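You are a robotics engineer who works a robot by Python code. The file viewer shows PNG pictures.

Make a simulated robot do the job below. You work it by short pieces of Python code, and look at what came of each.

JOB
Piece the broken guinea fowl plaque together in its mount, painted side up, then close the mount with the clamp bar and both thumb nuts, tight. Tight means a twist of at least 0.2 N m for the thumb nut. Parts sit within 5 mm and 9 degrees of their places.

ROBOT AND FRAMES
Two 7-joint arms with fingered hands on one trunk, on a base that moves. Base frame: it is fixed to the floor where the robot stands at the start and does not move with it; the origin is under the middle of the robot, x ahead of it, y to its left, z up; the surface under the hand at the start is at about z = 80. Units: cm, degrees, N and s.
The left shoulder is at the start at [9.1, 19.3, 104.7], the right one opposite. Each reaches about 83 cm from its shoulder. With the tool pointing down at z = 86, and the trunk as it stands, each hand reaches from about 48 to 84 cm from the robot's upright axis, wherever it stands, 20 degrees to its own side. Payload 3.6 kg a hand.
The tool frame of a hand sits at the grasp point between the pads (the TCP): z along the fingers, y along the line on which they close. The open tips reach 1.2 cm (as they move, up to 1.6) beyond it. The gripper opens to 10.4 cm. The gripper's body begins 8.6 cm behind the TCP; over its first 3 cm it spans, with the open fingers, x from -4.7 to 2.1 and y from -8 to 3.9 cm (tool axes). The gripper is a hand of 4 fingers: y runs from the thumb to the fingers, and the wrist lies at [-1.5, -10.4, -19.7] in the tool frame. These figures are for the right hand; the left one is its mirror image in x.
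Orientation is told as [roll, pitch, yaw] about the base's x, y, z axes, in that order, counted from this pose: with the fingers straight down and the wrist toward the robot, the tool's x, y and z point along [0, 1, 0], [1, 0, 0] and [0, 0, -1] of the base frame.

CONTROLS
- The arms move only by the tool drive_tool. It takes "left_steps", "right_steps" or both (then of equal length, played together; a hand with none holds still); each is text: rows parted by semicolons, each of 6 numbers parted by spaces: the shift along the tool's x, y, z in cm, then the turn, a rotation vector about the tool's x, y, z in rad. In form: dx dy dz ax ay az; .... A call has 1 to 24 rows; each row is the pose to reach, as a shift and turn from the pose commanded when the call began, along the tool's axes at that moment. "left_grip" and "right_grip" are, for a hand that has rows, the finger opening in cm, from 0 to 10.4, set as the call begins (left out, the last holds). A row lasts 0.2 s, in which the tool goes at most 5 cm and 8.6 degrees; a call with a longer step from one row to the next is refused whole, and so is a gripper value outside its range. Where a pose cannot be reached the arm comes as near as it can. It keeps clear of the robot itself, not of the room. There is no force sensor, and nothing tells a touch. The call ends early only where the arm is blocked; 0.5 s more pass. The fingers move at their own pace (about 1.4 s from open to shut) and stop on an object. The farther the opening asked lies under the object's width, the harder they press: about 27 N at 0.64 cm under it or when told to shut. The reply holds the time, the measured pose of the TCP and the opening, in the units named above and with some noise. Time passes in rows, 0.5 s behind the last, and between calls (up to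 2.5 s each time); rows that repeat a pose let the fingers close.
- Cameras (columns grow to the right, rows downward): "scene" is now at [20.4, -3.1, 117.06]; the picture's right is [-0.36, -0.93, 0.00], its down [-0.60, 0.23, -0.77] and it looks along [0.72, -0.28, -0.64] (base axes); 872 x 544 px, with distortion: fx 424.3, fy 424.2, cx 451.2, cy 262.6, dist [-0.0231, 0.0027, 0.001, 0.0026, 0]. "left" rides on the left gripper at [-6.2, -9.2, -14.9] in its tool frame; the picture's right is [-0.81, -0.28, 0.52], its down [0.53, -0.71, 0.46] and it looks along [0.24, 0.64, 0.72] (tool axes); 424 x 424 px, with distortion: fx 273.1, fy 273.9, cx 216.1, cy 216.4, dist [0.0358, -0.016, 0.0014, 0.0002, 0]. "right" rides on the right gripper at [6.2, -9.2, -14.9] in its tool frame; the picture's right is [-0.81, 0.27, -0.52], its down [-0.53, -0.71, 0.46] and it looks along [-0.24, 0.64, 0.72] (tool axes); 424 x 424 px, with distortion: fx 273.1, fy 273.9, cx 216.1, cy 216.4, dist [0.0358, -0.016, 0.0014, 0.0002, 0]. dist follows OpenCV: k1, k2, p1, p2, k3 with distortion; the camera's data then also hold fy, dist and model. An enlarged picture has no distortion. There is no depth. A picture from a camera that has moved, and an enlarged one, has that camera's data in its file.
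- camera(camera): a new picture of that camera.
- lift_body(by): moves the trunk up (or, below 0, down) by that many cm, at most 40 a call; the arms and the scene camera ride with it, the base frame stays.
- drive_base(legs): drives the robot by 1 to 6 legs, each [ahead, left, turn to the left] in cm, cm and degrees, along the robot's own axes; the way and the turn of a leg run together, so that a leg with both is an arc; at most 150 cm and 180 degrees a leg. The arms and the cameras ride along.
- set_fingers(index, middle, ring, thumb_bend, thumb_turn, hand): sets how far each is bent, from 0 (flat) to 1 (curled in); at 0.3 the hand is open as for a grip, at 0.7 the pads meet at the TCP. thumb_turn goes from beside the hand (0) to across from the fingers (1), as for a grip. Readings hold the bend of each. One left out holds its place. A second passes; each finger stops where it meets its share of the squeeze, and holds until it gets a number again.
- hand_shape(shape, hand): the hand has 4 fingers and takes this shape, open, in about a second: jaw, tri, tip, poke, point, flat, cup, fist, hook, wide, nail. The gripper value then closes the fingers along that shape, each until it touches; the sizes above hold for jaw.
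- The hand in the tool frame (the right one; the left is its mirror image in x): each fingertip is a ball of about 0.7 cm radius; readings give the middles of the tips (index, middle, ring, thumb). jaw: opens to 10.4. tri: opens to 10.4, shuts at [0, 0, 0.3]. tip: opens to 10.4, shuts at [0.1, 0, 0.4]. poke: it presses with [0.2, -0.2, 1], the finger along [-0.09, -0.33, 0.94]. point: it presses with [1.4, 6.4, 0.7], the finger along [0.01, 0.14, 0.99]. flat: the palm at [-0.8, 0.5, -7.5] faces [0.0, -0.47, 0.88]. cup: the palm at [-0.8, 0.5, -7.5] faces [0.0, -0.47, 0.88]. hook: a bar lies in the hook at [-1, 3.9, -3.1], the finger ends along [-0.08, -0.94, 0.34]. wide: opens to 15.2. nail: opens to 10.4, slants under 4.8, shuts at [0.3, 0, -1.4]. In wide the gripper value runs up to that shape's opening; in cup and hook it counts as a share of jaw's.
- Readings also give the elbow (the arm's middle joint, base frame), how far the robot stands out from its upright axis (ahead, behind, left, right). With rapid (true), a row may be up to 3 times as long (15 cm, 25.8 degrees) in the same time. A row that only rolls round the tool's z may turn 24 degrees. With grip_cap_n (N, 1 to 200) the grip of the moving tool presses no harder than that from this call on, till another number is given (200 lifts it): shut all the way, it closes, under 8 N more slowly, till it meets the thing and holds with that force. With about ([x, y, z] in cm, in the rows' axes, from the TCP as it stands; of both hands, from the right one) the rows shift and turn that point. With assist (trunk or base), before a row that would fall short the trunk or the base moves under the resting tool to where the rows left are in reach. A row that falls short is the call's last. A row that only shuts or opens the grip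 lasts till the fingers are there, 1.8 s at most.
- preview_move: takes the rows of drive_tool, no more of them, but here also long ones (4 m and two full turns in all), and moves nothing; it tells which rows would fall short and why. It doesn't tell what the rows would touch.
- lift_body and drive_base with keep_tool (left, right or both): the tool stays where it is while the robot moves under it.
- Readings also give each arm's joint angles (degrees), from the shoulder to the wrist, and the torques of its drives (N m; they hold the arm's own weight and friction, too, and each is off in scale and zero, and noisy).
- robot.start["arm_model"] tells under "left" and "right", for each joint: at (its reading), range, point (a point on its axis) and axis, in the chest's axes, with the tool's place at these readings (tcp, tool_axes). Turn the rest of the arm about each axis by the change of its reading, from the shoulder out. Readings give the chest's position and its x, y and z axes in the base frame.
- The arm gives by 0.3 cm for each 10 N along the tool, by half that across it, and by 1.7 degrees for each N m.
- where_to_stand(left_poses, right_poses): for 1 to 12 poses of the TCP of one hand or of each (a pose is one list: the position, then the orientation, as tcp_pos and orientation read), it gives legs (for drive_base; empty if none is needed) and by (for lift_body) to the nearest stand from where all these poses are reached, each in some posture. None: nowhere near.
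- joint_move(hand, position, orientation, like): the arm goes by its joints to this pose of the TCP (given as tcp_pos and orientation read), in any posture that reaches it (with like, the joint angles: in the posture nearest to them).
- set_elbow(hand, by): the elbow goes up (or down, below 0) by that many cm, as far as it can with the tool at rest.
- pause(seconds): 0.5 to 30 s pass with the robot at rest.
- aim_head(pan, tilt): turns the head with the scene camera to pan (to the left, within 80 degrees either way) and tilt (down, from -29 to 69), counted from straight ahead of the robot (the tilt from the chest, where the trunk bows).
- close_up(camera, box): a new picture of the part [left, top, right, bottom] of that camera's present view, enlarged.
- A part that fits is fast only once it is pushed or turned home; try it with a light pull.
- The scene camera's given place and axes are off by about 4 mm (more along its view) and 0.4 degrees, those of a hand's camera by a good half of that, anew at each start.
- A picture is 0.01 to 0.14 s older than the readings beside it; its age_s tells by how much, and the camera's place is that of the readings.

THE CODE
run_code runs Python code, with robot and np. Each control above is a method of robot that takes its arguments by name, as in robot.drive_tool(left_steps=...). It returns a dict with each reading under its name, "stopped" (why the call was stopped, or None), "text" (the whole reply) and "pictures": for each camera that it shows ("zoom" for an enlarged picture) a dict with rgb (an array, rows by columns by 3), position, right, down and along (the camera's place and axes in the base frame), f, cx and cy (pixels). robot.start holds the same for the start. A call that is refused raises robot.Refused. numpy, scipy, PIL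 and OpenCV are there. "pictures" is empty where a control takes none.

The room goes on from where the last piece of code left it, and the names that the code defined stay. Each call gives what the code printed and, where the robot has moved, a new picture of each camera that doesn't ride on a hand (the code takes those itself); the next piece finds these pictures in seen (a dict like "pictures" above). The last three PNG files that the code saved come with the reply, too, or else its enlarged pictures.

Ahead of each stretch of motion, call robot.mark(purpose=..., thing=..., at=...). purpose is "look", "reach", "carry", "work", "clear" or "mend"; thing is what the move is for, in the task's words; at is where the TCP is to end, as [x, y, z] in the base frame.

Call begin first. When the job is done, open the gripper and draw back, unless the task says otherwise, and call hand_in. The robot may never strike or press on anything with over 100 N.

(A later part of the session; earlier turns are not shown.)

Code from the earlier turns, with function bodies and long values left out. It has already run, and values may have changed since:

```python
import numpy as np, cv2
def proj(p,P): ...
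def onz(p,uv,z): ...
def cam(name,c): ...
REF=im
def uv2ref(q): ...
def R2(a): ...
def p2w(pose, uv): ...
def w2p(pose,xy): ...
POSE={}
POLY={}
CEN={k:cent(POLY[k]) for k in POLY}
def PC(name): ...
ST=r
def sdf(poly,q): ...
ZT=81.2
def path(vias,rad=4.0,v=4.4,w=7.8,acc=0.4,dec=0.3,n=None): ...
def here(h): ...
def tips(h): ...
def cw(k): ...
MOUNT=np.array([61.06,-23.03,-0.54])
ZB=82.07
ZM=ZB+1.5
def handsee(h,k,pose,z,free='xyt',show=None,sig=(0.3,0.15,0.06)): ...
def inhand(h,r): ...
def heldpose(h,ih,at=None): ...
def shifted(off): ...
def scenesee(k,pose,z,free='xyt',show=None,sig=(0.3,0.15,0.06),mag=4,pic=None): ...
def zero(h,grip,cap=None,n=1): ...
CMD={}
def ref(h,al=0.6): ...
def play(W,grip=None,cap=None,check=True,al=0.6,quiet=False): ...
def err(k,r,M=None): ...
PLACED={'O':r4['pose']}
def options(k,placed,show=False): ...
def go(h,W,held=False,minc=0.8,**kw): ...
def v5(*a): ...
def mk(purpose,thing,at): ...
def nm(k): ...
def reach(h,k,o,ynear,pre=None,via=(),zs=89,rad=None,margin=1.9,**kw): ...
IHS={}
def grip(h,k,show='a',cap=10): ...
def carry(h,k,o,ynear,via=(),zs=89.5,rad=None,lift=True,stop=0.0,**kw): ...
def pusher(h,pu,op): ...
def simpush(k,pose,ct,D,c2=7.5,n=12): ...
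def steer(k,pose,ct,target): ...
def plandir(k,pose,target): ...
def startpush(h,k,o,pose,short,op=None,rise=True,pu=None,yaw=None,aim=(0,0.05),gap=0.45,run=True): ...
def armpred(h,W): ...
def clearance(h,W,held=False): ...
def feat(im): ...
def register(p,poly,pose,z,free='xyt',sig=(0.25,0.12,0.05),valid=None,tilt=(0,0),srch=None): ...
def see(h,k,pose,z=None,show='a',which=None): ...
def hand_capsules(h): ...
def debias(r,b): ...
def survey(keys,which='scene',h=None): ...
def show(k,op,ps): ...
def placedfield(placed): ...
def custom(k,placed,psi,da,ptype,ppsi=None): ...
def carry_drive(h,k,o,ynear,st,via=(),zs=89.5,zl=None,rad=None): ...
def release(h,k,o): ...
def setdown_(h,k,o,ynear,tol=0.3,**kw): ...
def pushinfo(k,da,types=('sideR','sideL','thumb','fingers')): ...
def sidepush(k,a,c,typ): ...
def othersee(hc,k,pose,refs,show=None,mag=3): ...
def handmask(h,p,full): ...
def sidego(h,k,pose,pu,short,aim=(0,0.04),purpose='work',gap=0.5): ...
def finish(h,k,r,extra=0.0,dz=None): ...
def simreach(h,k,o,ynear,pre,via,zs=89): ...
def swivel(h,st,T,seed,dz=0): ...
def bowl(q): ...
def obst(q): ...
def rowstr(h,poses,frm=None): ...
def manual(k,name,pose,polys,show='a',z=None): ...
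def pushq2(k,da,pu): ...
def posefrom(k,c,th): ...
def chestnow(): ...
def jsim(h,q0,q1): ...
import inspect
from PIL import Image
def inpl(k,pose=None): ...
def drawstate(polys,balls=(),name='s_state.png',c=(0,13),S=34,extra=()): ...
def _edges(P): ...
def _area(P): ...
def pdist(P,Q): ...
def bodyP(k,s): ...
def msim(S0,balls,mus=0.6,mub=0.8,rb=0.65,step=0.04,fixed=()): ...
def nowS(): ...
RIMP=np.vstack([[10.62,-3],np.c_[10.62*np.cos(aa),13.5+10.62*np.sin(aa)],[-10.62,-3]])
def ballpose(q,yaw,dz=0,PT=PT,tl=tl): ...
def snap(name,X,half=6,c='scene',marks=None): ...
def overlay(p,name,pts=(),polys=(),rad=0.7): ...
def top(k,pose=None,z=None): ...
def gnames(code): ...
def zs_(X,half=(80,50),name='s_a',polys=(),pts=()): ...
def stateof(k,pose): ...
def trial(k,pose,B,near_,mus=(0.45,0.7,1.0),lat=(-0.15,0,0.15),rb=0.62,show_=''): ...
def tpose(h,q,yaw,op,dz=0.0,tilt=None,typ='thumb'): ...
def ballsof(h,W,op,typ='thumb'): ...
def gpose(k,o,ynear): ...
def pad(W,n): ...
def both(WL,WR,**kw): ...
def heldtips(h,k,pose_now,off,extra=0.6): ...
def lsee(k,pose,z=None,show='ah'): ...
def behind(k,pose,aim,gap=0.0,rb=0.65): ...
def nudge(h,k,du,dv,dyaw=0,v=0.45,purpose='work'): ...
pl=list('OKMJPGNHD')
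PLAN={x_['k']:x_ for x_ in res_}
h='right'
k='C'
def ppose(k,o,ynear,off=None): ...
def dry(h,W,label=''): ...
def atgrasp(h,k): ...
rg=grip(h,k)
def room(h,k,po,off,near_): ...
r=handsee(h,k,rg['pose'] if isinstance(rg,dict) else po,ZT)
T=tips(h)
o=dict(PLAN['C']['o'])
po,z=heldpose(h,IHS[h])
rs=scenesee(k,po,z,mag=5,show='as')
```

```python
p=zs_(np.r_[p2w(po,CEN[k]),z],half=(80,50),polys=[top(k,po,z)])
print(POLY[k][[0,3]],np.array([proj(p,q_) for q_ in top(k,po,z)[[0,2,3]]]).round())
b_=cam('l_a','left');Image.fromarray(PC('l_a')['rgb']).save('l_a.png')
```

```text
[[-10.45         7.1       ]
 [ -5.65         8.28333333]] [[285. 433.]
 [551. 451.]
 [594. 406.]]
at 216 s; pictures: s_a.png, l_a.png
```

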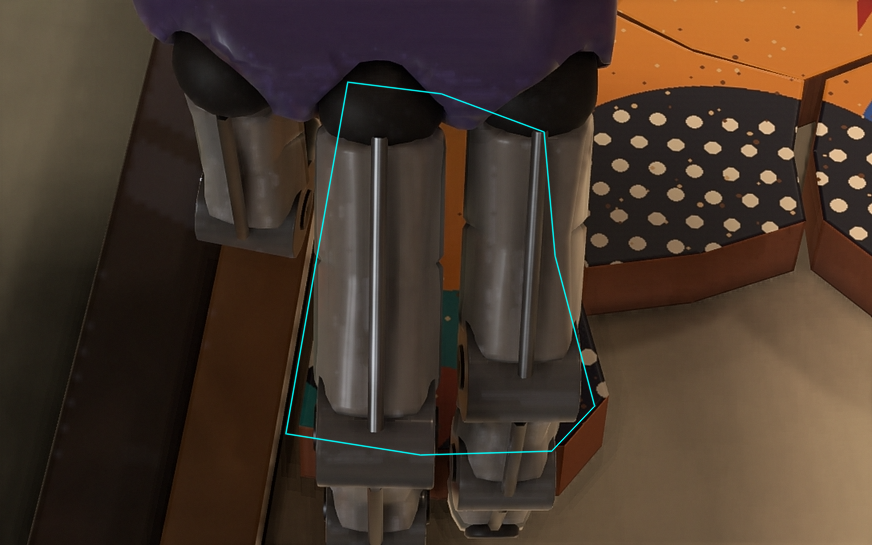

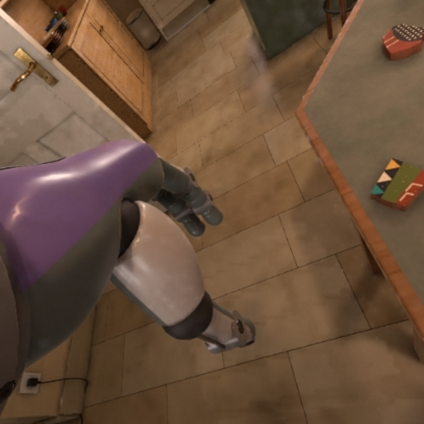

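```python
def corners(p,k,uvs,idx,z):
    A_=POLY[k][list(idx)];B_=np.array([w2p(MOUNT,onz(p,np.array(u_,float),z).ravel()[:2]) for u_ in uvs])
    a_,b_=A_-A_.mean(0),B_-B_.mean(0);th=np.degrees(np.arctan2((a_[:,0]*b_[:,1]-a_[:,1]*b_[:,0]).sum(),(a_*b_).sum()))
    c_=B_.mean(0)+R2(th)@(CEN[k]-A_.mean(0));return np.r_[c_-CEN[k],th],(B_-A_).round(2)
s_,d_=corners(p,k,[(299,427),(608,398)],[0,3],z);print(s_.round(2),d_)
w=CMD[h].copy();du=0.3-d_[:,0].mean();e=w+v5(R2(MOUNT[2])@np.array([0,-du]),-1.8-0.05,0,0)
mk('carry',nm(k),e);play({h:path([w,e+v5(0,0,1.5),e],rad=0.2,v=0.8,acc=0.6,dec=0.4)},al=0,check=False)
po,z=heldpose(h,IHS[h]);print(stateof(k,po).round(2),z)
p=zs_(np.r_[p2w(po,CEN[k]),z],half=(80,50),polys=[top(k,shifted(o['off']),ZM)])
```

```text
[ 0.46 -4.02  0.08] [[ 0.46 -4.03]
 [ 0.48 -4.01]]
t=216.8 right rows 4 at [ 67.82 -14.86  83.6  183.5    0.1 ] err [-0.07 -0.07  0.27 -0.32  0.1 ] open 6.94
[ 0.2  -4.07 -0.32] 83.7718793642971
at 217 s; pictures: scene, s_a.png
```

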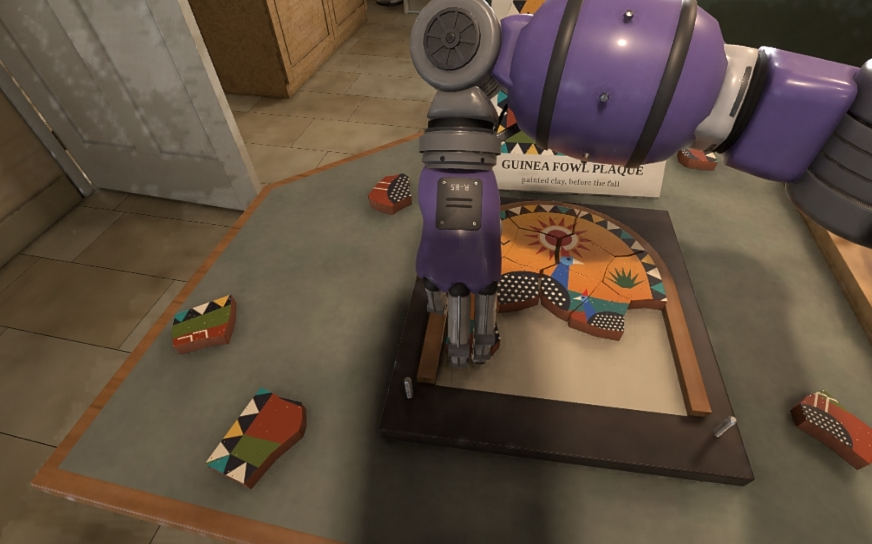

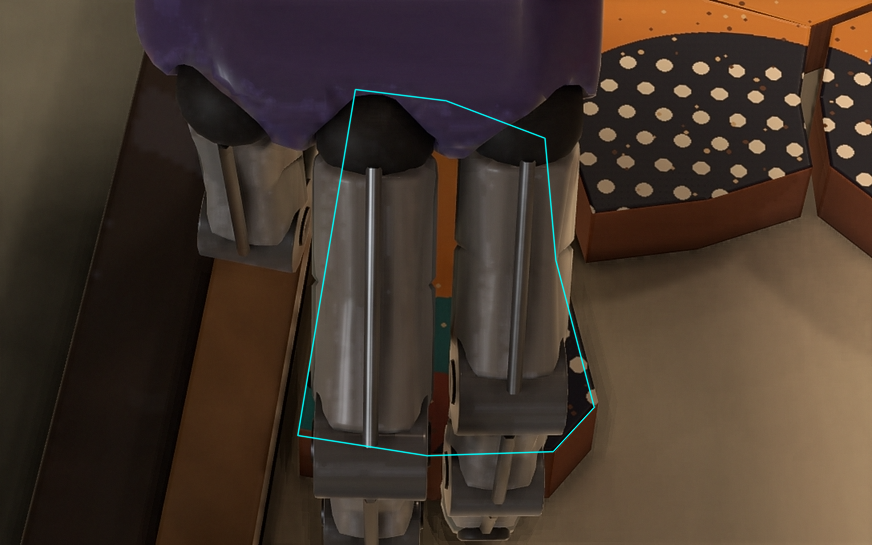

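```python
mk('carry',nm(k),here(h));_=zero(h,8.1,cap=200);print(ST['right_fingertips'])
op=ST[h+'_opening'];print(pusher(h,dict(type='fingers'),op))
p=zs_(np.r_[p2w(po,CEN[k]),z],half=(80,50),polys=[top(k,shifted(o['off']),ZM)])
T=tips(h);Tp=w2p(MOUNT,T[:,:2]);print(Tp.round(2),pdist(POLY[k]+o['off'],Tp[[0,1,3]])[0],T[:,2]-ZB)
```

```text
t=218.3 right grip 8.1 -> 7.95 [67.79, -14.95, 83.43]
[[0.96, 4.85, 0.38], [-0.93, 4.66, 0.4], [-2.53, -0.72, -5.58], [0.03, -4.81, 0.37]]
(array([0.   , 4.695, 0.4  ]), np.float64(9.810729937115582))
[[ -6.88   1.89]
 [ -8.78   1.95]
 [-10.78   7.22]
 [ -8.49  11.51]] [1.28199159 1.08578293 0.93974744] [0.97321183 0.95024484 6.93682396 0.99844852]
at 218 s; pictures: scene, s_a.png
```

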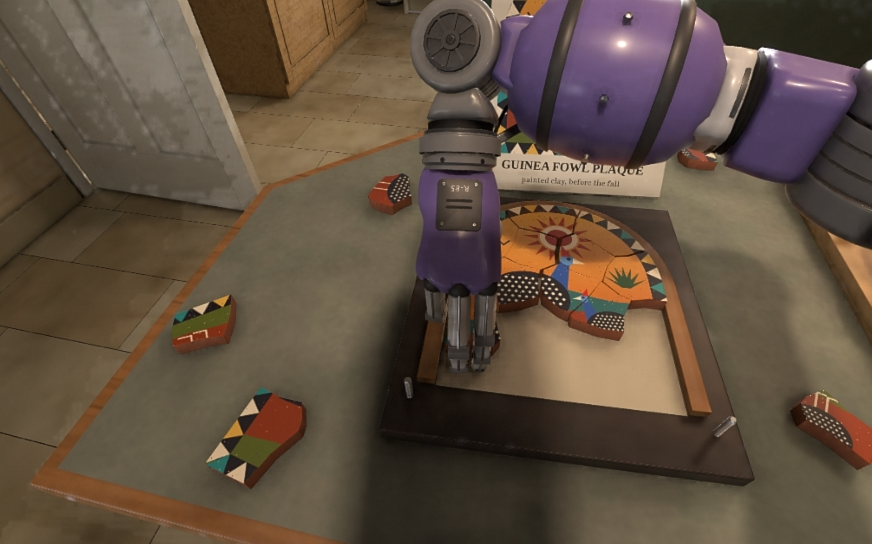

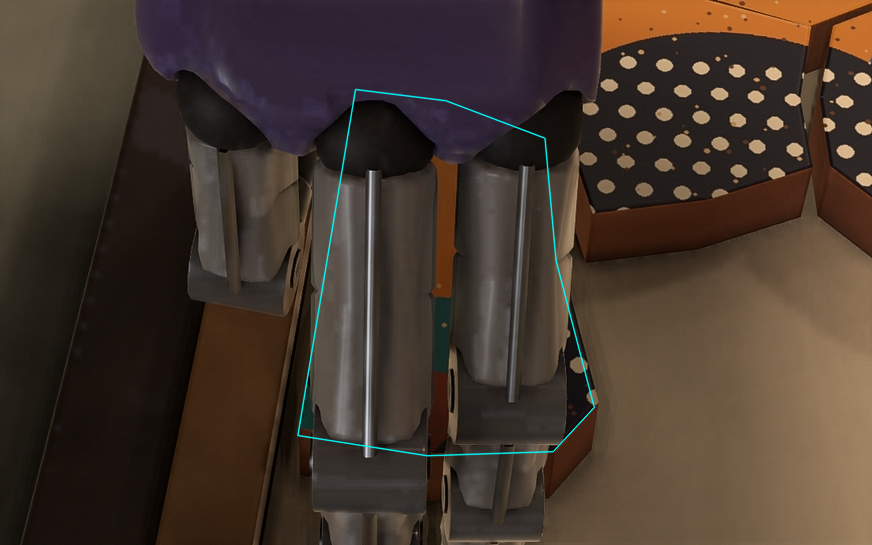

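```python
w=ref(h);b0=ballsof(h,[w],op,'fingers')[0];print(b0)
fp=lambda q,dz=0.0:tpose(h,q,184.3,op,dz,tilt=11,typ='fingers')
V=[w,fp(b0[:2]+[0,0.25],0.1),fp((-8.18,5.92),0.03)]
W=np.vstack([path(V[:2],v=2.0,acc=0.8,dec=0.8),path(V[1:],v=0.8,acc=0.5,dec=0.35)])
print(ballsof(h,W,op,'fingers').round(2).tolist(),(ballsof(h,W,op,'thumb')[:,2]).round(2))
mk('work',nm(k)+': push it home',W[-1]);go(h,W,al=0)
exp=shifted(np.array([-0.06,-0.6]))
p=zs_(np.r_[p2w(exp,CEN[k]),ZM],half=(80,50),polys=[top(k,exp,ZM),top('P')])
T=tips(h);Tp=w2p(MOUNT,T[:,:2]);print(Tp.round(2),T[:,2]-ZB,ST['right_joint angles'])
```

```text
[-7.90473287  2.01952648  0.91433188]
[[-7.9, 2.12, 1.03], [-7.9, 2.27, 1.15], [-7.93, 2.6, 1.14], [-7.98, 3.26, 1.13], [-8.03, 3.91, 1.12], [-8.08, 4.57, 1.11], [-8.13, 5.23, 1.09], [-8.16, 5.69, 1.08], [-8.18, 5.92, 1.08]] [2.03 3.04 3.03 3.02 3.01 3.   2.98 2.97 2.97]
t=220.6 right rows 9 at [ 71.48 -14.65  84.68 184.3   10.8 ] err [-0.07 -0.05  0.24  0.   -0.2 ] open 7.96
[[ -7.16   5.77]
 [ -9.03   5.7 ]
 [-11.     9.81]
 [ -8.89  15.19]] [1.32957787 1.33155671 8.19651587 3.14790983] [123.4, 26.7, -86.1, 89.4, 113.8, -100.3, -103.8]
at 221 s; pictures: scene, s_a.png
```

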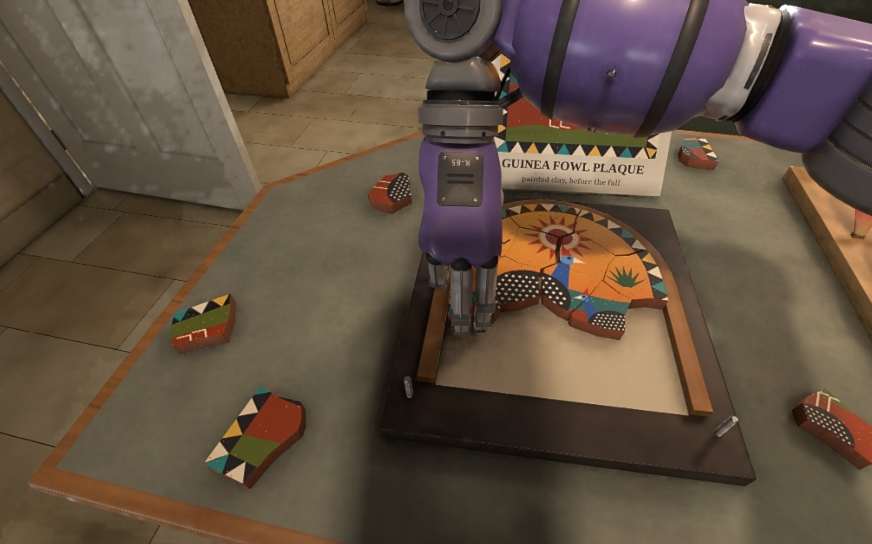

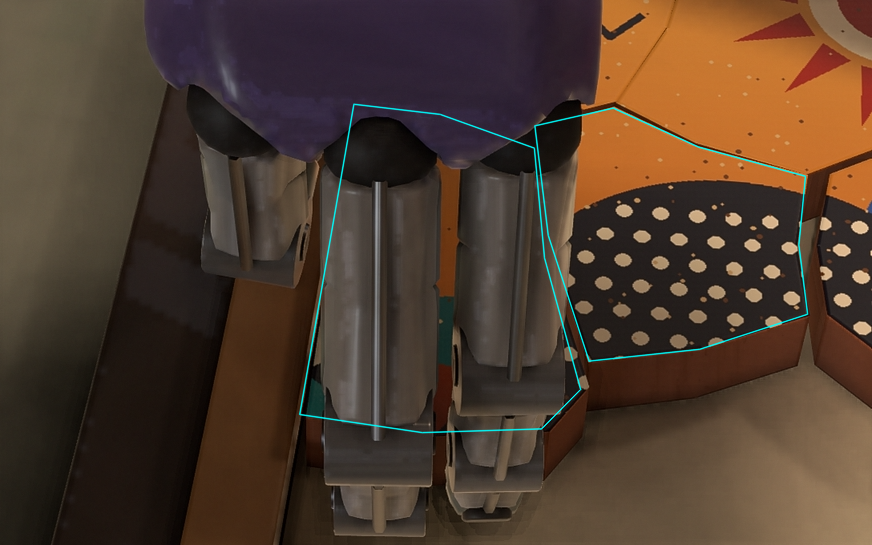

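```python
s_,d_=corners(p,k,[(306,415),(588,391)],[0,3],ZM);print(s_.round(2),d_)
CMD[h][2]-=0.0
w=CMD[h].copy();e=w+v5(R2(MOUNT[2])@np.array([-d_[:,1].mean()+0.0,0.12]),-0.1,0,0)
mk('work',nm(k)+': push it home',e);play({h:path([w,e],v=0.45,acc=0.6,dec=0.45)},al=0,check=False)
exp=shifted(np.array([-0.08,0]))
p=zs_(np.r_[p2w(exp,CEN[k]),ZM],half=(80,50),polys=[top(k,exp,ZM),top('P')])
```

```text
[ 0.08 -0.61 -0.28] [[ 0.06 -0.61]
 [ 0.08 -0.63]]
t=221.5 right rows 3 at [ 72.07 -14.52  84.53 184.2   10.6 ] err [-0.1  -0.03  0.19 -0.1  -0.4 ] open 7.96
at 222 s; pictures: scene, s_a.png
```

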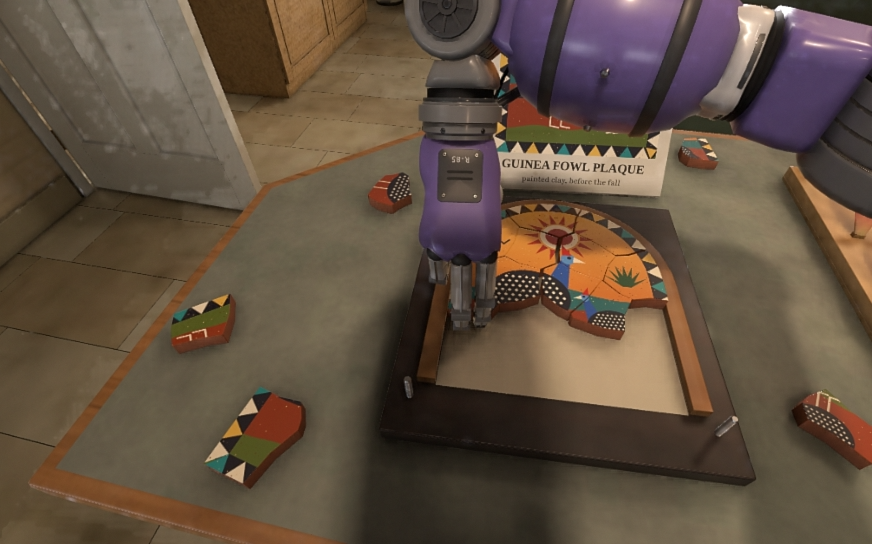

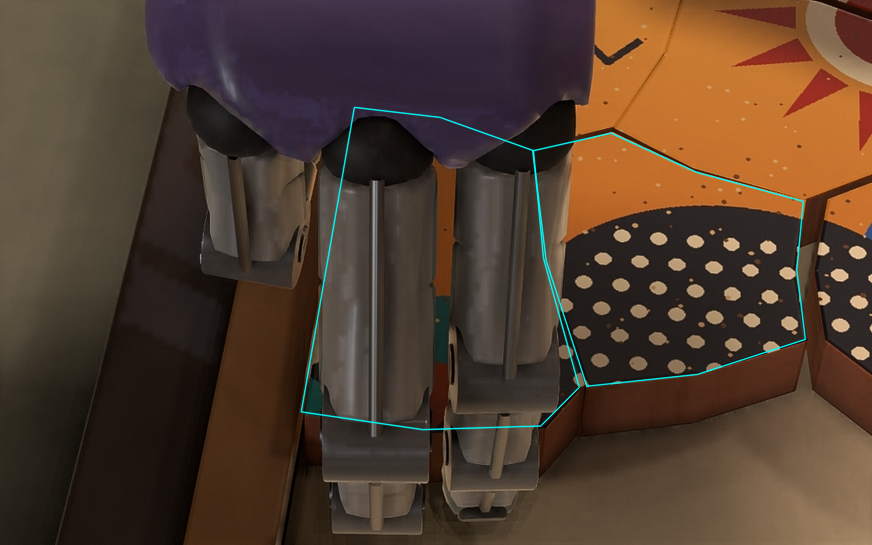

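```python
PLACED['C']=shifted(np.array([-0.04,0]));k='E';o=PLAN[k]['o']
print({k_:(np.round(v_,2).tolist() if isinstance(v_,(float,np.ndarray)) else v_) for k_,v_ in o.items()});print(POLY[k].round(2).tolist(),CEN[k])
drawstate({**{j:inpl(j) for j in PLACED},k:POLY[k]+o['off']},np.vstack([o['tips']+o['off'],np.c_[o['push']['pts']+o['off']]]),c=(0,9))
opE=options(k,pl+['C']);show(k,opE,sorted(opE))
```

```text
{'psi': 105, 'b': -0.0, 'ang': 12.88, 'w': 6.59, 'g': [-2.24, 6.84], 'tips': [[1.63, 7.88], [-6.51, 6.54], [-5.69, 5.08]], 'a': [-0.97, -0.26], 'cost': 1.29, 'L': 1.9, 'da': np.int64(-10), 'off': [-0.33, -1.87], 'push': {'type': 'sideR', 'pts': array([[-4.71126401,  4.26488008],
       [-0.9797351 ,  3.5467623 ]]), 'psi': np.float64(92.03121077815581), 'an': np.float64(0.5475170633248588), 'base': np.float64(3.6929637624102036), 's': np.float64(1.8520259177452134)}, 'tot': 4.12}
[[-3.53, 8.78], [-5.53, 8.28], [-6.12, 7.2], [-5.3, 6.03], [-4.93, 5.07], [-2.5, 4.43], [-0.32, 4.2], [0.63, 5.8], [1.0, 7.42], [0.88, 8.03], [-0.33, 8.58], [-1.58, 9.75]] [-2.33248764  6.81525633]
  E psi -170 tot 6.1 ang 16 b -0.4 w 5.2 L 2.9@-10 fingers psi 168 an 1 base 1.6
  E psi -165 tot 7.0 ang 17 b -0.6 w 5.3 L 2.9@-10 sideL psi -114 an 1 base 3.7
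  E psi -120 tot 4.1 ang 11 b 0.4 w 6.6 L 2.9@-10 sideL psi -114 an 1 base 3.7
  E psi -115 tot 3.4 ang 7 b 0.2 w 6.6 L 2.7@-10 sideL psi -114 an 1 base 3.7
  E psi -110 tot 3.4 ang 8 b -0.0 w 6.6 L 2.4@-10 sideL psi -114 an 1 base 3.7
  E psi -105 tot 4.3 ang 13 b -0.0 w 6.7 L 2.1@-10 sideL psi -114 an 1 base 3.7
  E psi -75 tot 6.1 ang 17 b 0.4 w 6.2 L 2.2@-15 thumb psi -15 an 0 base 0.0
  E psi -45 tot 5.9 ang 17 b -0.6 w 5.7 L 2.7@-15 thumb psi -15 an 0 base 0.0
  E psi -30 tot 4.9 ang 15 b -0.0 w 5.2 L 2.6@-15 thumb psi -15 an 0 base 0.0
  E psi -25 tot 3.9 ang 11 b 0.4 w 5.0 L 2.6@-15 thumb psi -15 an 0 base 0.0
  E psi -20 tot 5.3 ang 15 b 0.6 w 5.0 L 2.6@-15 thumb psi -15 an 0 base 0.0
  E psi -15 tot 6.0 ang 17 b 0.8 w 4.9 L 2.6@-15 thumb psi -15 an 0 base 0.0
  E psi 10 tot 5.4 ang 16 b -0.0 w 4.9 L 3.1@-15 thumb psi -15 an 0 base 0.0
  E psi 100 tot 5.0 ang 15 b 0.2 w 6.7 L 1.7@-10 sideR psi 92 an 1 base 3.7
  E psi 105 tot 4.1 ang 13 b -0.0 w 6.6 L 1.9@-10 sideR psi 92 an 1 base 3.7
  E psi 125 tot 5.4 ang 14 b 0.8 w 5.6 L 2.4@-10 sideR psi 92 an 1 base 3.7
  E psi 140 tot 6.5 ang 17 b 0.2 w 5.4 L 2.6@-10 sideR psi 92 an 1 base 3.7
  E psi 145 tot 5.6 ang 15 b 0.4 w 5.4 L 2.7@-10 fingers psi 168 an 1 base 1.6
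  E psi 150 tot 5.3 ang 15 b -0.0 w 5.2 L 2.7@-10 fingers psi 168 an 1 base 1.6
at 222 s; pictures: s_state.png
```

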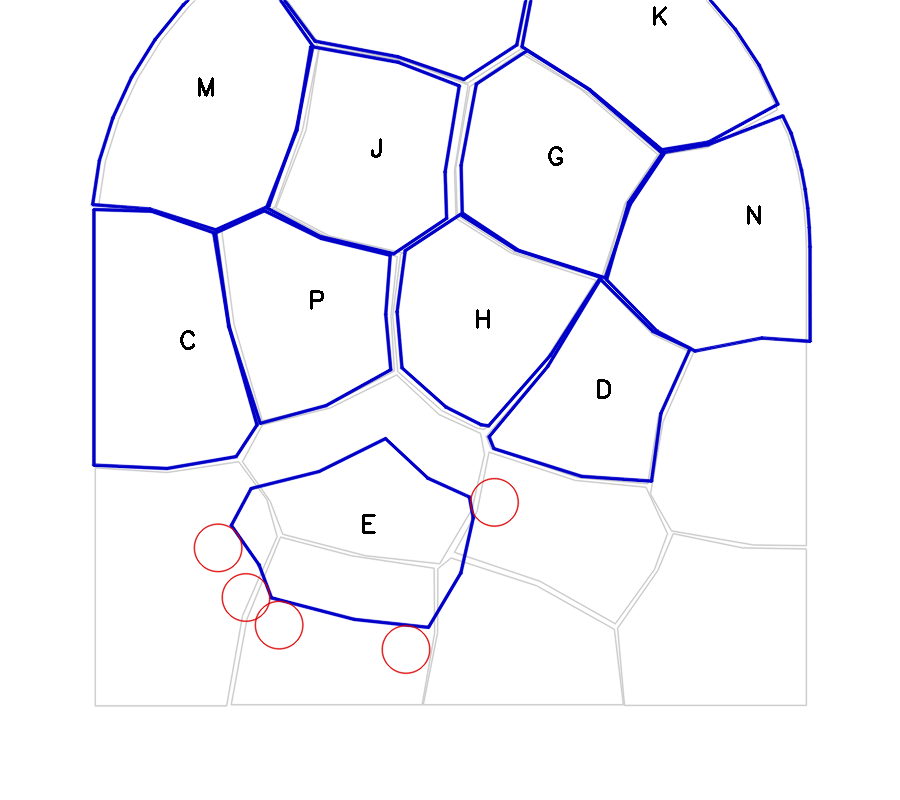

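```python
w=ref(h);G_=gpose(k,o,10)
W1=path([w,w+v5(-0.7,0,0.2),w+v5(-0.9,0,3.5,0,-4),v5(80,-7,91,70,0),G_+v5(0,0,6,3),G_],rad=2.5,dec=0.25)
P_=ppose(k,o,104);W2=path([G_,G_+v5(0,0,8),P_+v5(0,0,6),P_],rad=2)
_=dry(h,W1,'pick');D_,Er,pts_=dry(h,np.vstack([W1,W2,P_+v5(-3,0,0,-12)]),'place');print(Er.round(1)[len(W1):])
mk('reach',nm(k),G_);go(h,W1,grip={h:8.4},cap=200)
atgrasp(h,k)
r=handsee(h,k,POSE[k],ZT,show='ah');print(r['cen']-cw(k))
```

```text
pick rows 26 max err 0.0 at 1 max joint step 11.0 end [124.0, 14.0, -96.0, 75.0, 55.0, -71.0, 74.0] {}
place rows 44 max err 0.0 at 43 max joint step 22.0 end [112.0, 67.0, -80.0, 136.0, 91.0, -56.0, -11.0] {'fore-petals': (4.0, 42), 'upper-petals': (4.1, 42)}
[0. 0. 0. 0. 0. 0. 0. 0. 0. 0. 0. 0. 0. 0. 0. 0. 0. 0.]
t=227.7 right rows 26 at [88.34 -2.35 81.43 10.4  -0.2 ] err [-0.04  0.12  0.09  0.13 -0.2 ] open 8.29
tips to outline [1.8, 1.36, 1.7] z [1.1  1.14 1.17] [131.9, 12.0, -108.8, 75.4, 63.1, -63.2, 79.4]
right cam E: cen [88.36 -2.48] th -94.75 z 81.46 tilt [0. 0.] score 0.862 seen 0.73
[-0.12220153 -0.01915328]
at 228 s; pictures: scene, ah.png
```

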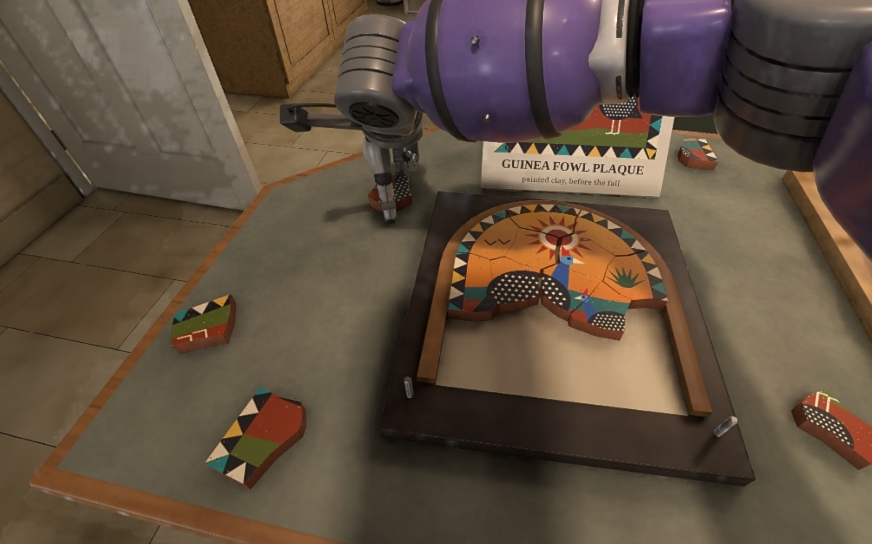

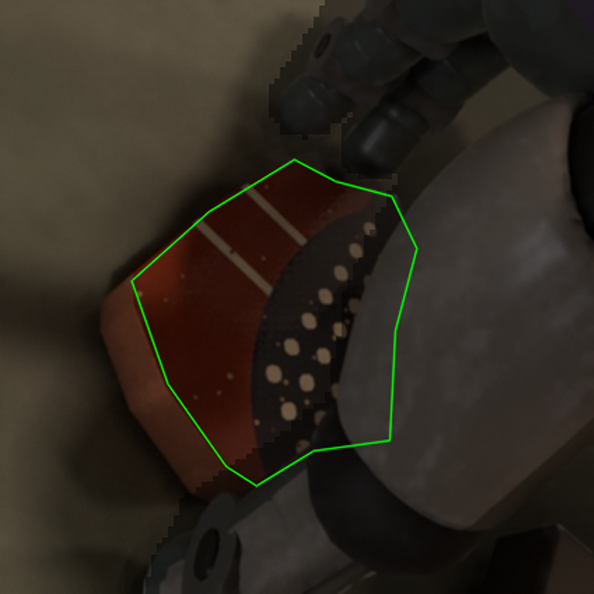

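```python
survey('CPM')
rg=grip(h,k)
r=handsee(h,k,POSE[k],ZT);IHS[h]=inhand(h,r);print(r['cen']-cw(k),IHS[h],ST['right_fingertips'])
po,z=heldpose(h,IHS[h]);T=tips(h);print([round(float(sdf(p2w(po,POLY[k]),T[i,:2])),2) for i in (0,1,3)])
room(h,k,po,o['off'],'CPHD');room(h,k,po,np.array([-0.4,-2.2]),'CPHD')
```

```text
C [-0.08 -0.01  1.45] (0.99,1.00); P [-0.15 -0.03  1.65] (0.99,1.00); M [-0.17  0.04  0.08] (0.96,1.00); 
t=229.0 right grip 0 -> 6.23 [88.33, -2.37, 81.45]
right cam E: cen [88.32 -2.46] th -95.21 z 81.56 tilt [-0.2  0.2] score 0.883 seen 0.70
moved [-0.16 -0.  ] -0.5 tips to outline [0.84 0.59 0.52] tip z [1.13 1.13 1.18]
right cam E: cen [88.39 -2.49] th -95.27 z 81.46 tilt [0. 0.] score 0.879 seen 0.71
[-0.09165534 -0.03215582] {'d': array([-0.36476384,  7.03082442]), 'th': np.float64(-105.66562773649255), 'dz': np.float64(0.011879364297115558)} [[0.95, 3.77, 0.37], [-0.97, 3.95, 0.37], [-2.56, -0.67, -5.64], [0.01, -3.92, 0.29]]
[0.78, 0.55, 0.58]
[[-5.98, 2.89], [-6.68, 4.7], [1.2, 5.88]] [('C', 2.57), ('P', 3.8), ('H', 2.37), ('D', 1.64)] rim 3.94
[[-6.56, 2.73], [-7.26, 4.53], [1.78, 6.05]] [('C', 2.61), ('P', 4.15), ('H', 2.3), ('D', 1.31)] rim 3.36
piece to [('C', 1.06), ('P', 1.65), ('H', 1.88), ('D', 1.6)] rim 4.17
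[[-6.05, 2.56], [-6.75, 4.37], [1.13, 5.56]] [('C', 2.88), ('P', 4.13), ('H', 2.7), ('D', 1.98)] rim 3.87
[[-6.63, 2.4], [-7.33, 4.21], [1.71, 5.72]] [('C', 2.92), ('P', 4.48), ('H', 2.6), ('D', 1.65)] rim 3.29
piece to [('C', 1.35), ('P', 1.91), ('H', 2.17), ('D', 1.92)] rim 4.1
at 229 s; pictures: scene, a.png
```

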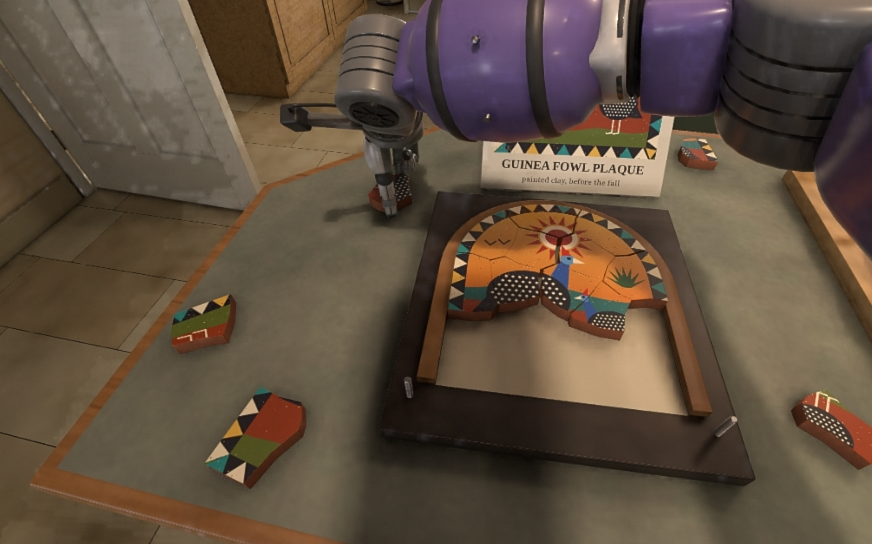

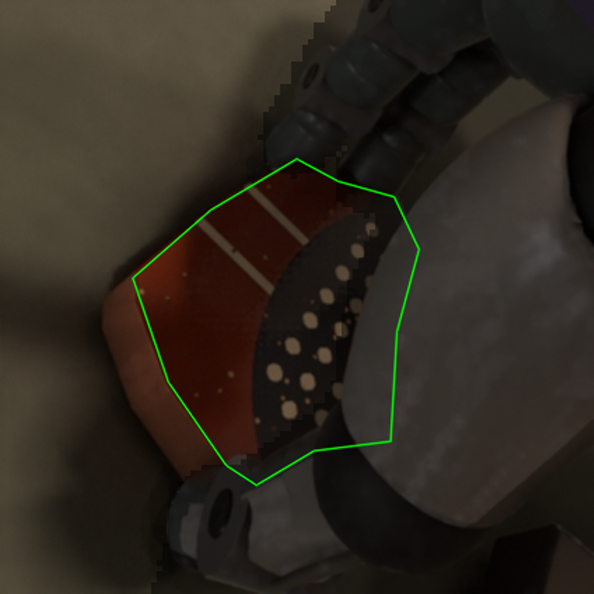

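```python
r=setdown_(h,k,o,104)
print(err(k,r),ST['right_joint angles'],ST['right_elbow'],ST['chest position'])
T=tips(h);Tp=w2p(MOUNT,T[:,:2])
print('tips to neighbours',[(j,round(float(pdist(inpl(j),Tp[[0,1,3]])[0].min()),2)) for j in 'CPHD'],pdist(inpl(k,r['pose']),Tp[[0,1,3]])[0])
```

```text
clearance {'fore-petals': (4.9, 17)}
t=233.0 right rows 18 at [ 65.87 -20.59  83.48 105.1    0.  ] err [-0.02 -0.09 -0.06 -0.03  0.  ] open 6.21
right cam E: cen [ 65.86 -20.65] th -0.59 z 83.58 tilt [-0.3  0.3] score 0.951 seen 0.72
want [ 66.01 -20.43] 83.57 in-hand z 83.49 elbow [60.88, -57.56, 106.29]
t=234.5 right grip 7.41 -> 7.53 [65.88, -20.57, 83.47]
scene E: cen [ 65.83 -20.57] th -0.93 z 83.57 tilt [0. 0.] score 0.919 seen 0.99
right cam E: cen [ 65.86 -20.64] th -0.82 z 83.57 tilt [0. 0.] score 0.964 seen 0.73
  err [-0.19 -2.05 -0.39]
[-0.19 -2.05 -0.39] [131.3, 62.4, -100.5, 125.0, 110.0, -52.4, -36.1] [60.88, -57.56, 106.29] [31.16, -18.18, 106.21]
tips to neighbours [('C', 2.8), ('P', 4.15), ('H', 2.38), ('D', 1.35)] [1.35814074 0.96240056 1.12285402]
at 234 s; pictures: scene, 766_zoom.png, 769_zoom.png, 771_zoom.png
```

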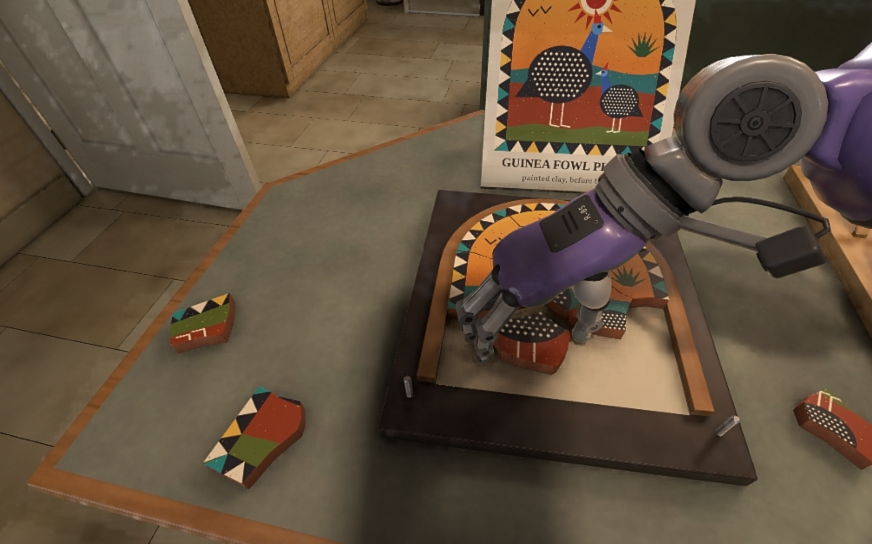

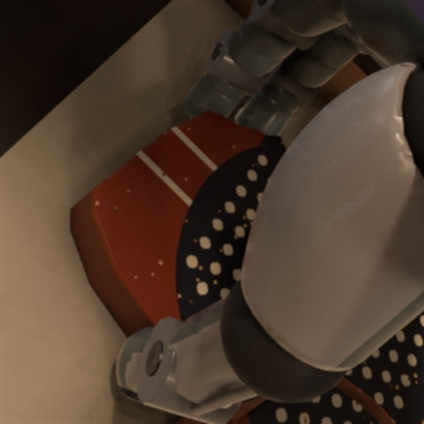

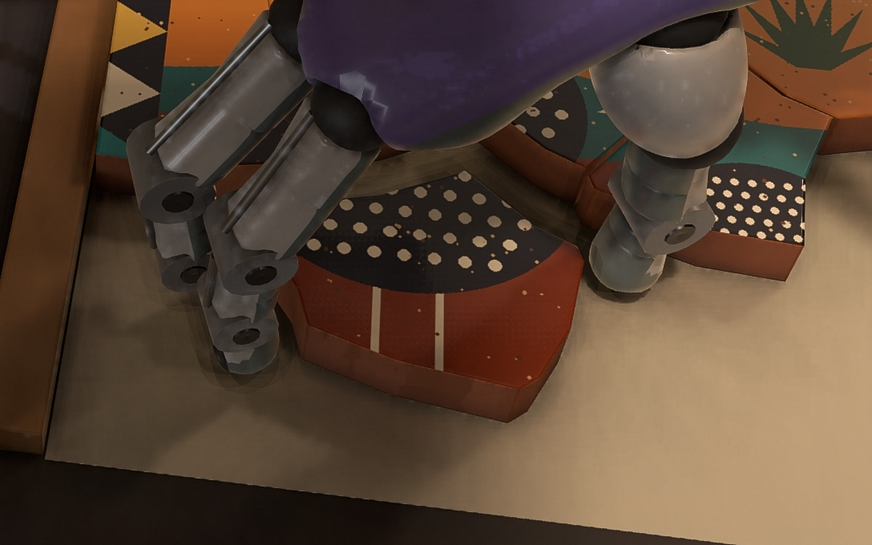

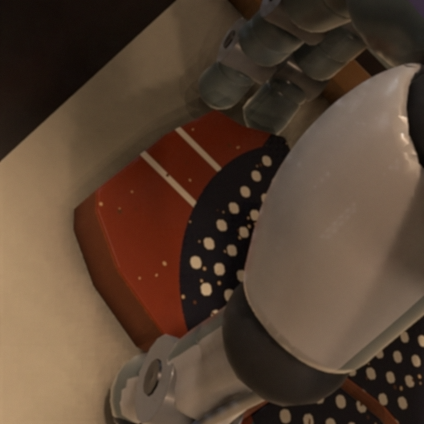

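```python
pu=sidepush(k,(-4.35,4.2),(-1.0,3.55),'sideR');print(pu)
exp=sidego(h,k,r['pose'],pu,0.55,aim=(0,0.03))
r2=see(h,k,exp);print(ST['right_joint angles'])
T=tips(h);Tp=w2p(MOUNT,T[:,:2]);print(pdist(inpl(k,r2['pose']),Tp[[0,1,3]])[0],T[:,2]-ZB)
```

```text
{'type': 'sideR', 'pts': array([[-4.35710503,  4.17270171],
       [-1.00011327,  3.54894012]]), 'psi': np.float64(93.88726476661361), 's': np.float64(1.6536680612992616), 'an': 0, 'base': np.float64(3.4144505015953936)}
t=237.5 right rows 9 at [ 63.91 -20.5   83.43  93.1    0.  ] err [-0.08 -0.13 -0.01 -0.25  0.  ] open 1.75
scene E: cen [ 67.62 -20.84] th 3.75 z 83.57 tilt [0. 0.] score 0.588 seen 0.33
not seen
Traceback (most recent call last):
  File "code163", line 4, in <module>
    r2=see(h,k,exp);print(ST['right_joint angles'])
ValueError: max() iterable argument is empty
at 238 s; pictures: scene, as.png
```

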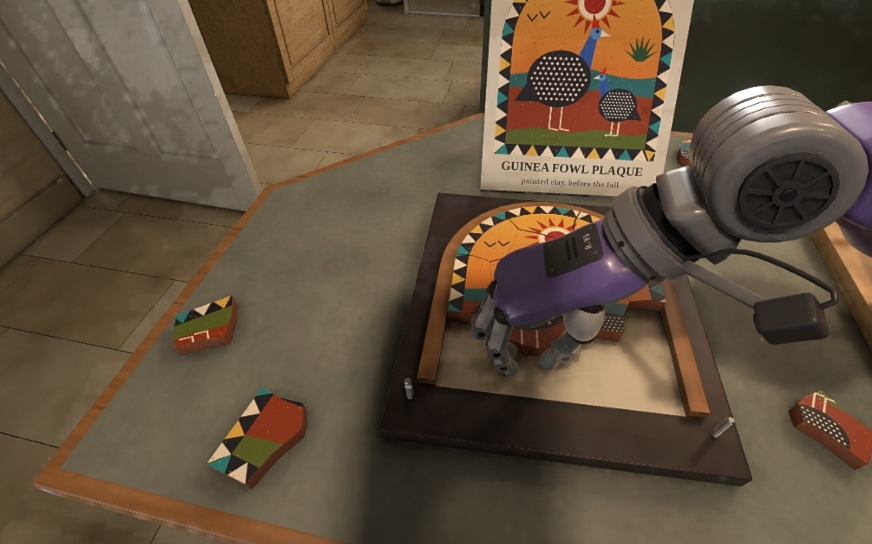

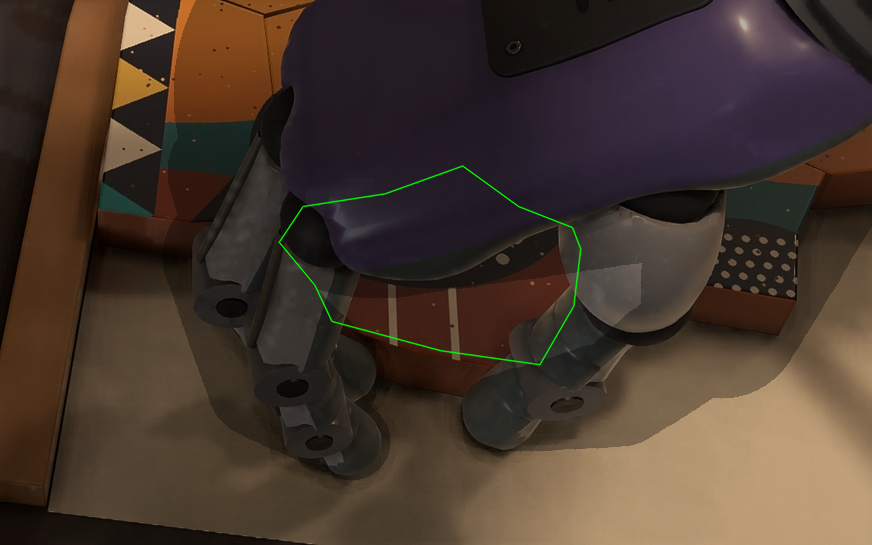

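```python
p=zs_(np.r_[p2w(MOUNT,np.array([-2,5.])),ZM],half=(73,45.5),polys=[top(k,exp,ZM)],pts=tips(h))
b_=cam('r_a','right');overlay(PC('r_a'),'r_a.png',(),[top(k,exp,ZM)]);Image.open('r_a.png').resize((848,848)).save('r_a.png')
def refcrop(u0,u1,v0,v1,name='s_ref.png',m=3):
    a_=uv2ref(np.array([u0,v1])).astype(int);b2=uv2ref(np.array([u1,v0])).astype(int);im=REF[a_[1]:b2[1],a_[0]:b2[0]];im=np.clip(im if im.max()>2 else im*255,0,255).astype(np.uint8)
    Image.fromarray(im).resize((im.shape[1]*m,im.shape[0]*m),Image.BICUBIC).save(name)
refcrop(-6.5,1.5,3.5,10)
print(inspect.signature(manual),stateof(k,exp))
```

```text
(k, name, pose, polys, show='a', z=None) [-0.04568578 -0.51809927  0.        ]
at 238 s; pictures: s_a.png, r_a.png, s_ref.png
```

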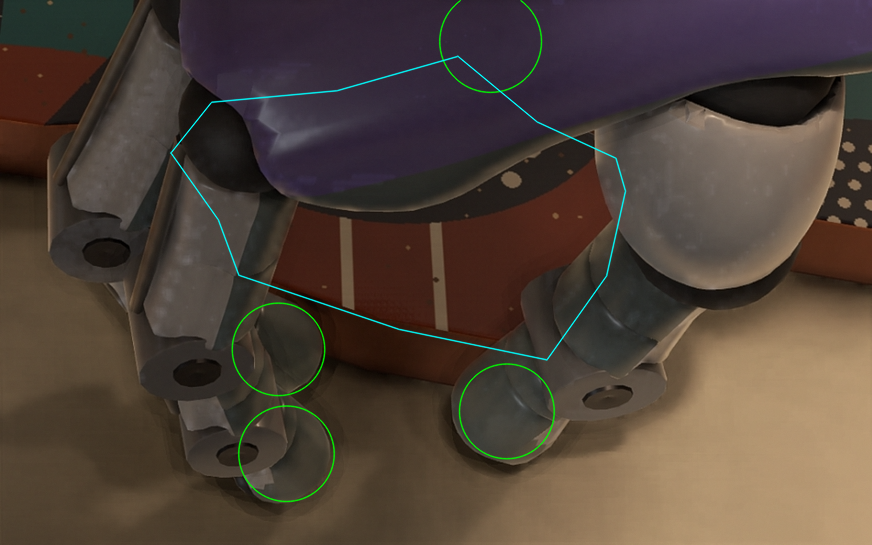

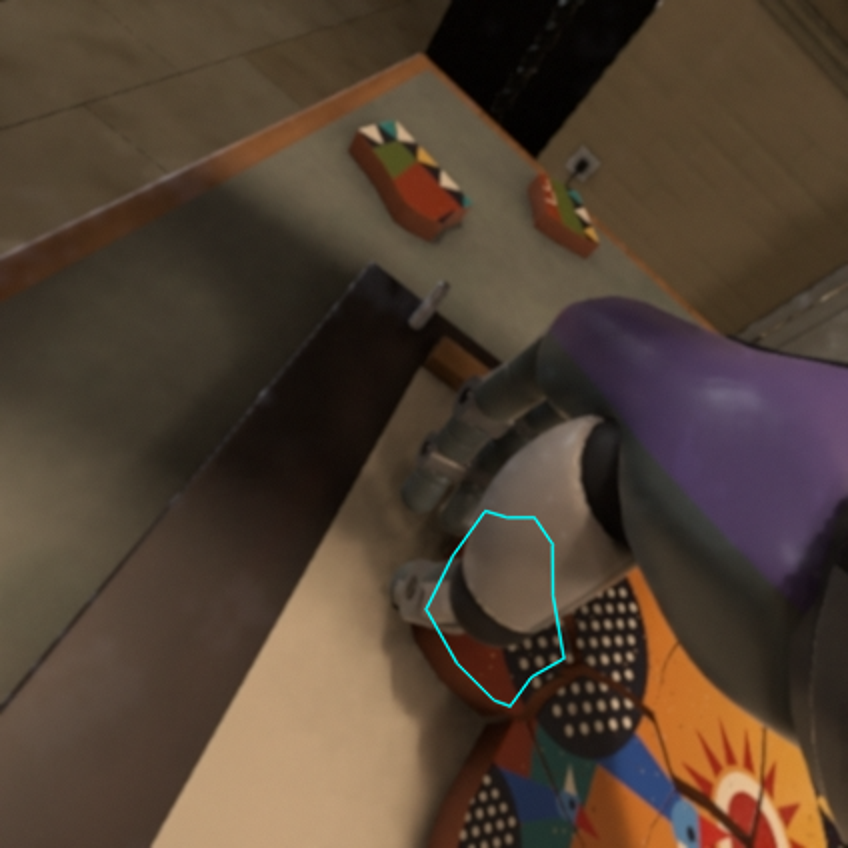

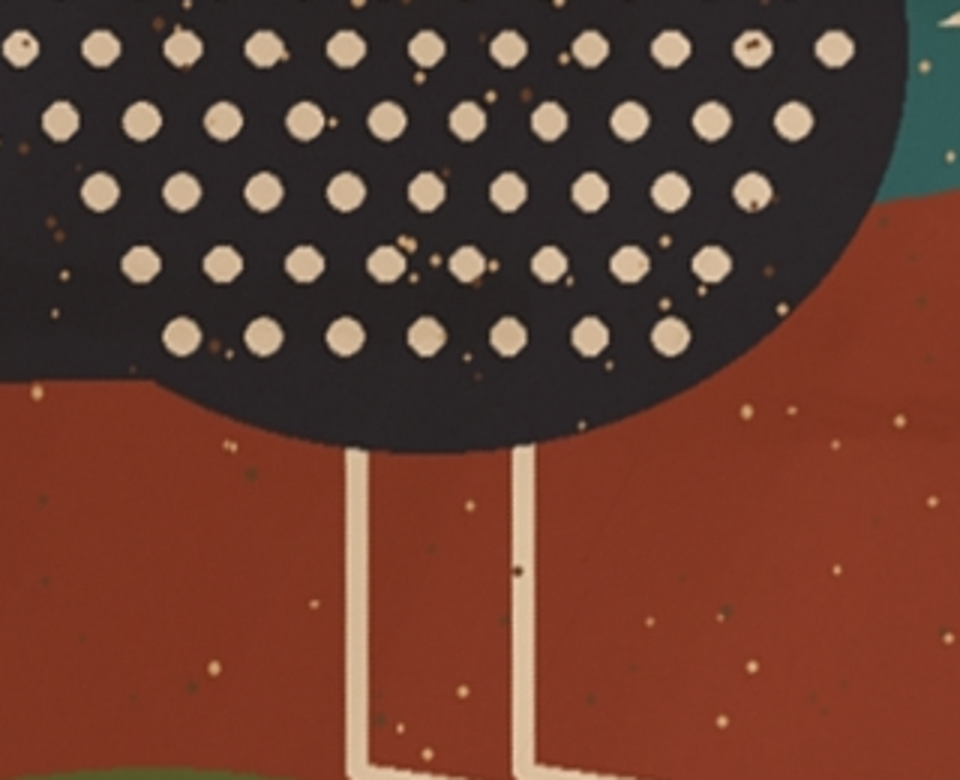

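```python
def marks(p,k,uvs,A_,z):
    A_=np.array(A_,float);B_=np.array([w2p(MOUNT,onz(p,np.array(u_,float),z).ravel()[:2]) for u_ in uvs])
    a_,b_=A_-A_.mean(0),B_-B_.mean(0);th=np.degrees(np.arctan2((a_[:,0]*b_[:,1]-a_[:,1]*b_[:,0]).sum(),(a_*b_).sum()))
    c_=B_.mean(0)+R2(th)@(CEN[k]-A_.mean(0));return np.r_[c_-CEN[k],th],np.abs(b_-a_@R2(th).T).max()
cr=lambda x_,y_:(-6.5+x_/120,10-y_/120)
s_,e_=marks(PC('s_a'),k,[(346,218),(435,223),(436,280),(511,180),(556,215),(408,247)],[cr(357,448),cr(523,445),cr(517,571),cr(670,337),cr(747,411),cr(470,505)],ZM);print(s_.round(2),e_)
```

```text
[ 0.12 -0.4   2.99] 0.012498084980478108
at 238 s; pictures: none, as the robot has not moved
```

```python
def poseof(k,s_):
    th=MOUNT[2]+s_[2];c_=p2w(MOUNT,CEN[k]+np.array(s_[:2]));p0=np.array([0,0,th]);return np.r_[c_-p2w(p0,CEN[k]),th]
def res_of(k,s_): po_=poseof(k,s_);return dict(pose=po_,cen=p2w(po_,CEN[k]))
r2=res_of(k,s_);print(err(k,r2))
finish(h,k,r2)
p=zs_(np.r_[p2w(MOUNT,np.array([-2,5.])),ZM],half=(73,45.5),polys=[top(k,MOUNT,ZM)])
```

```text
[ 0.12 -0.4   2.99]
t=238.3 right rows 2 at [ 64.46 -20.19  83.4   90.5   -0.  ] err [ 0.01 -0.11 -0.04  0.14 -0.  ] open 1.78
at 238 s; pictures: scene, s_a.png
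```

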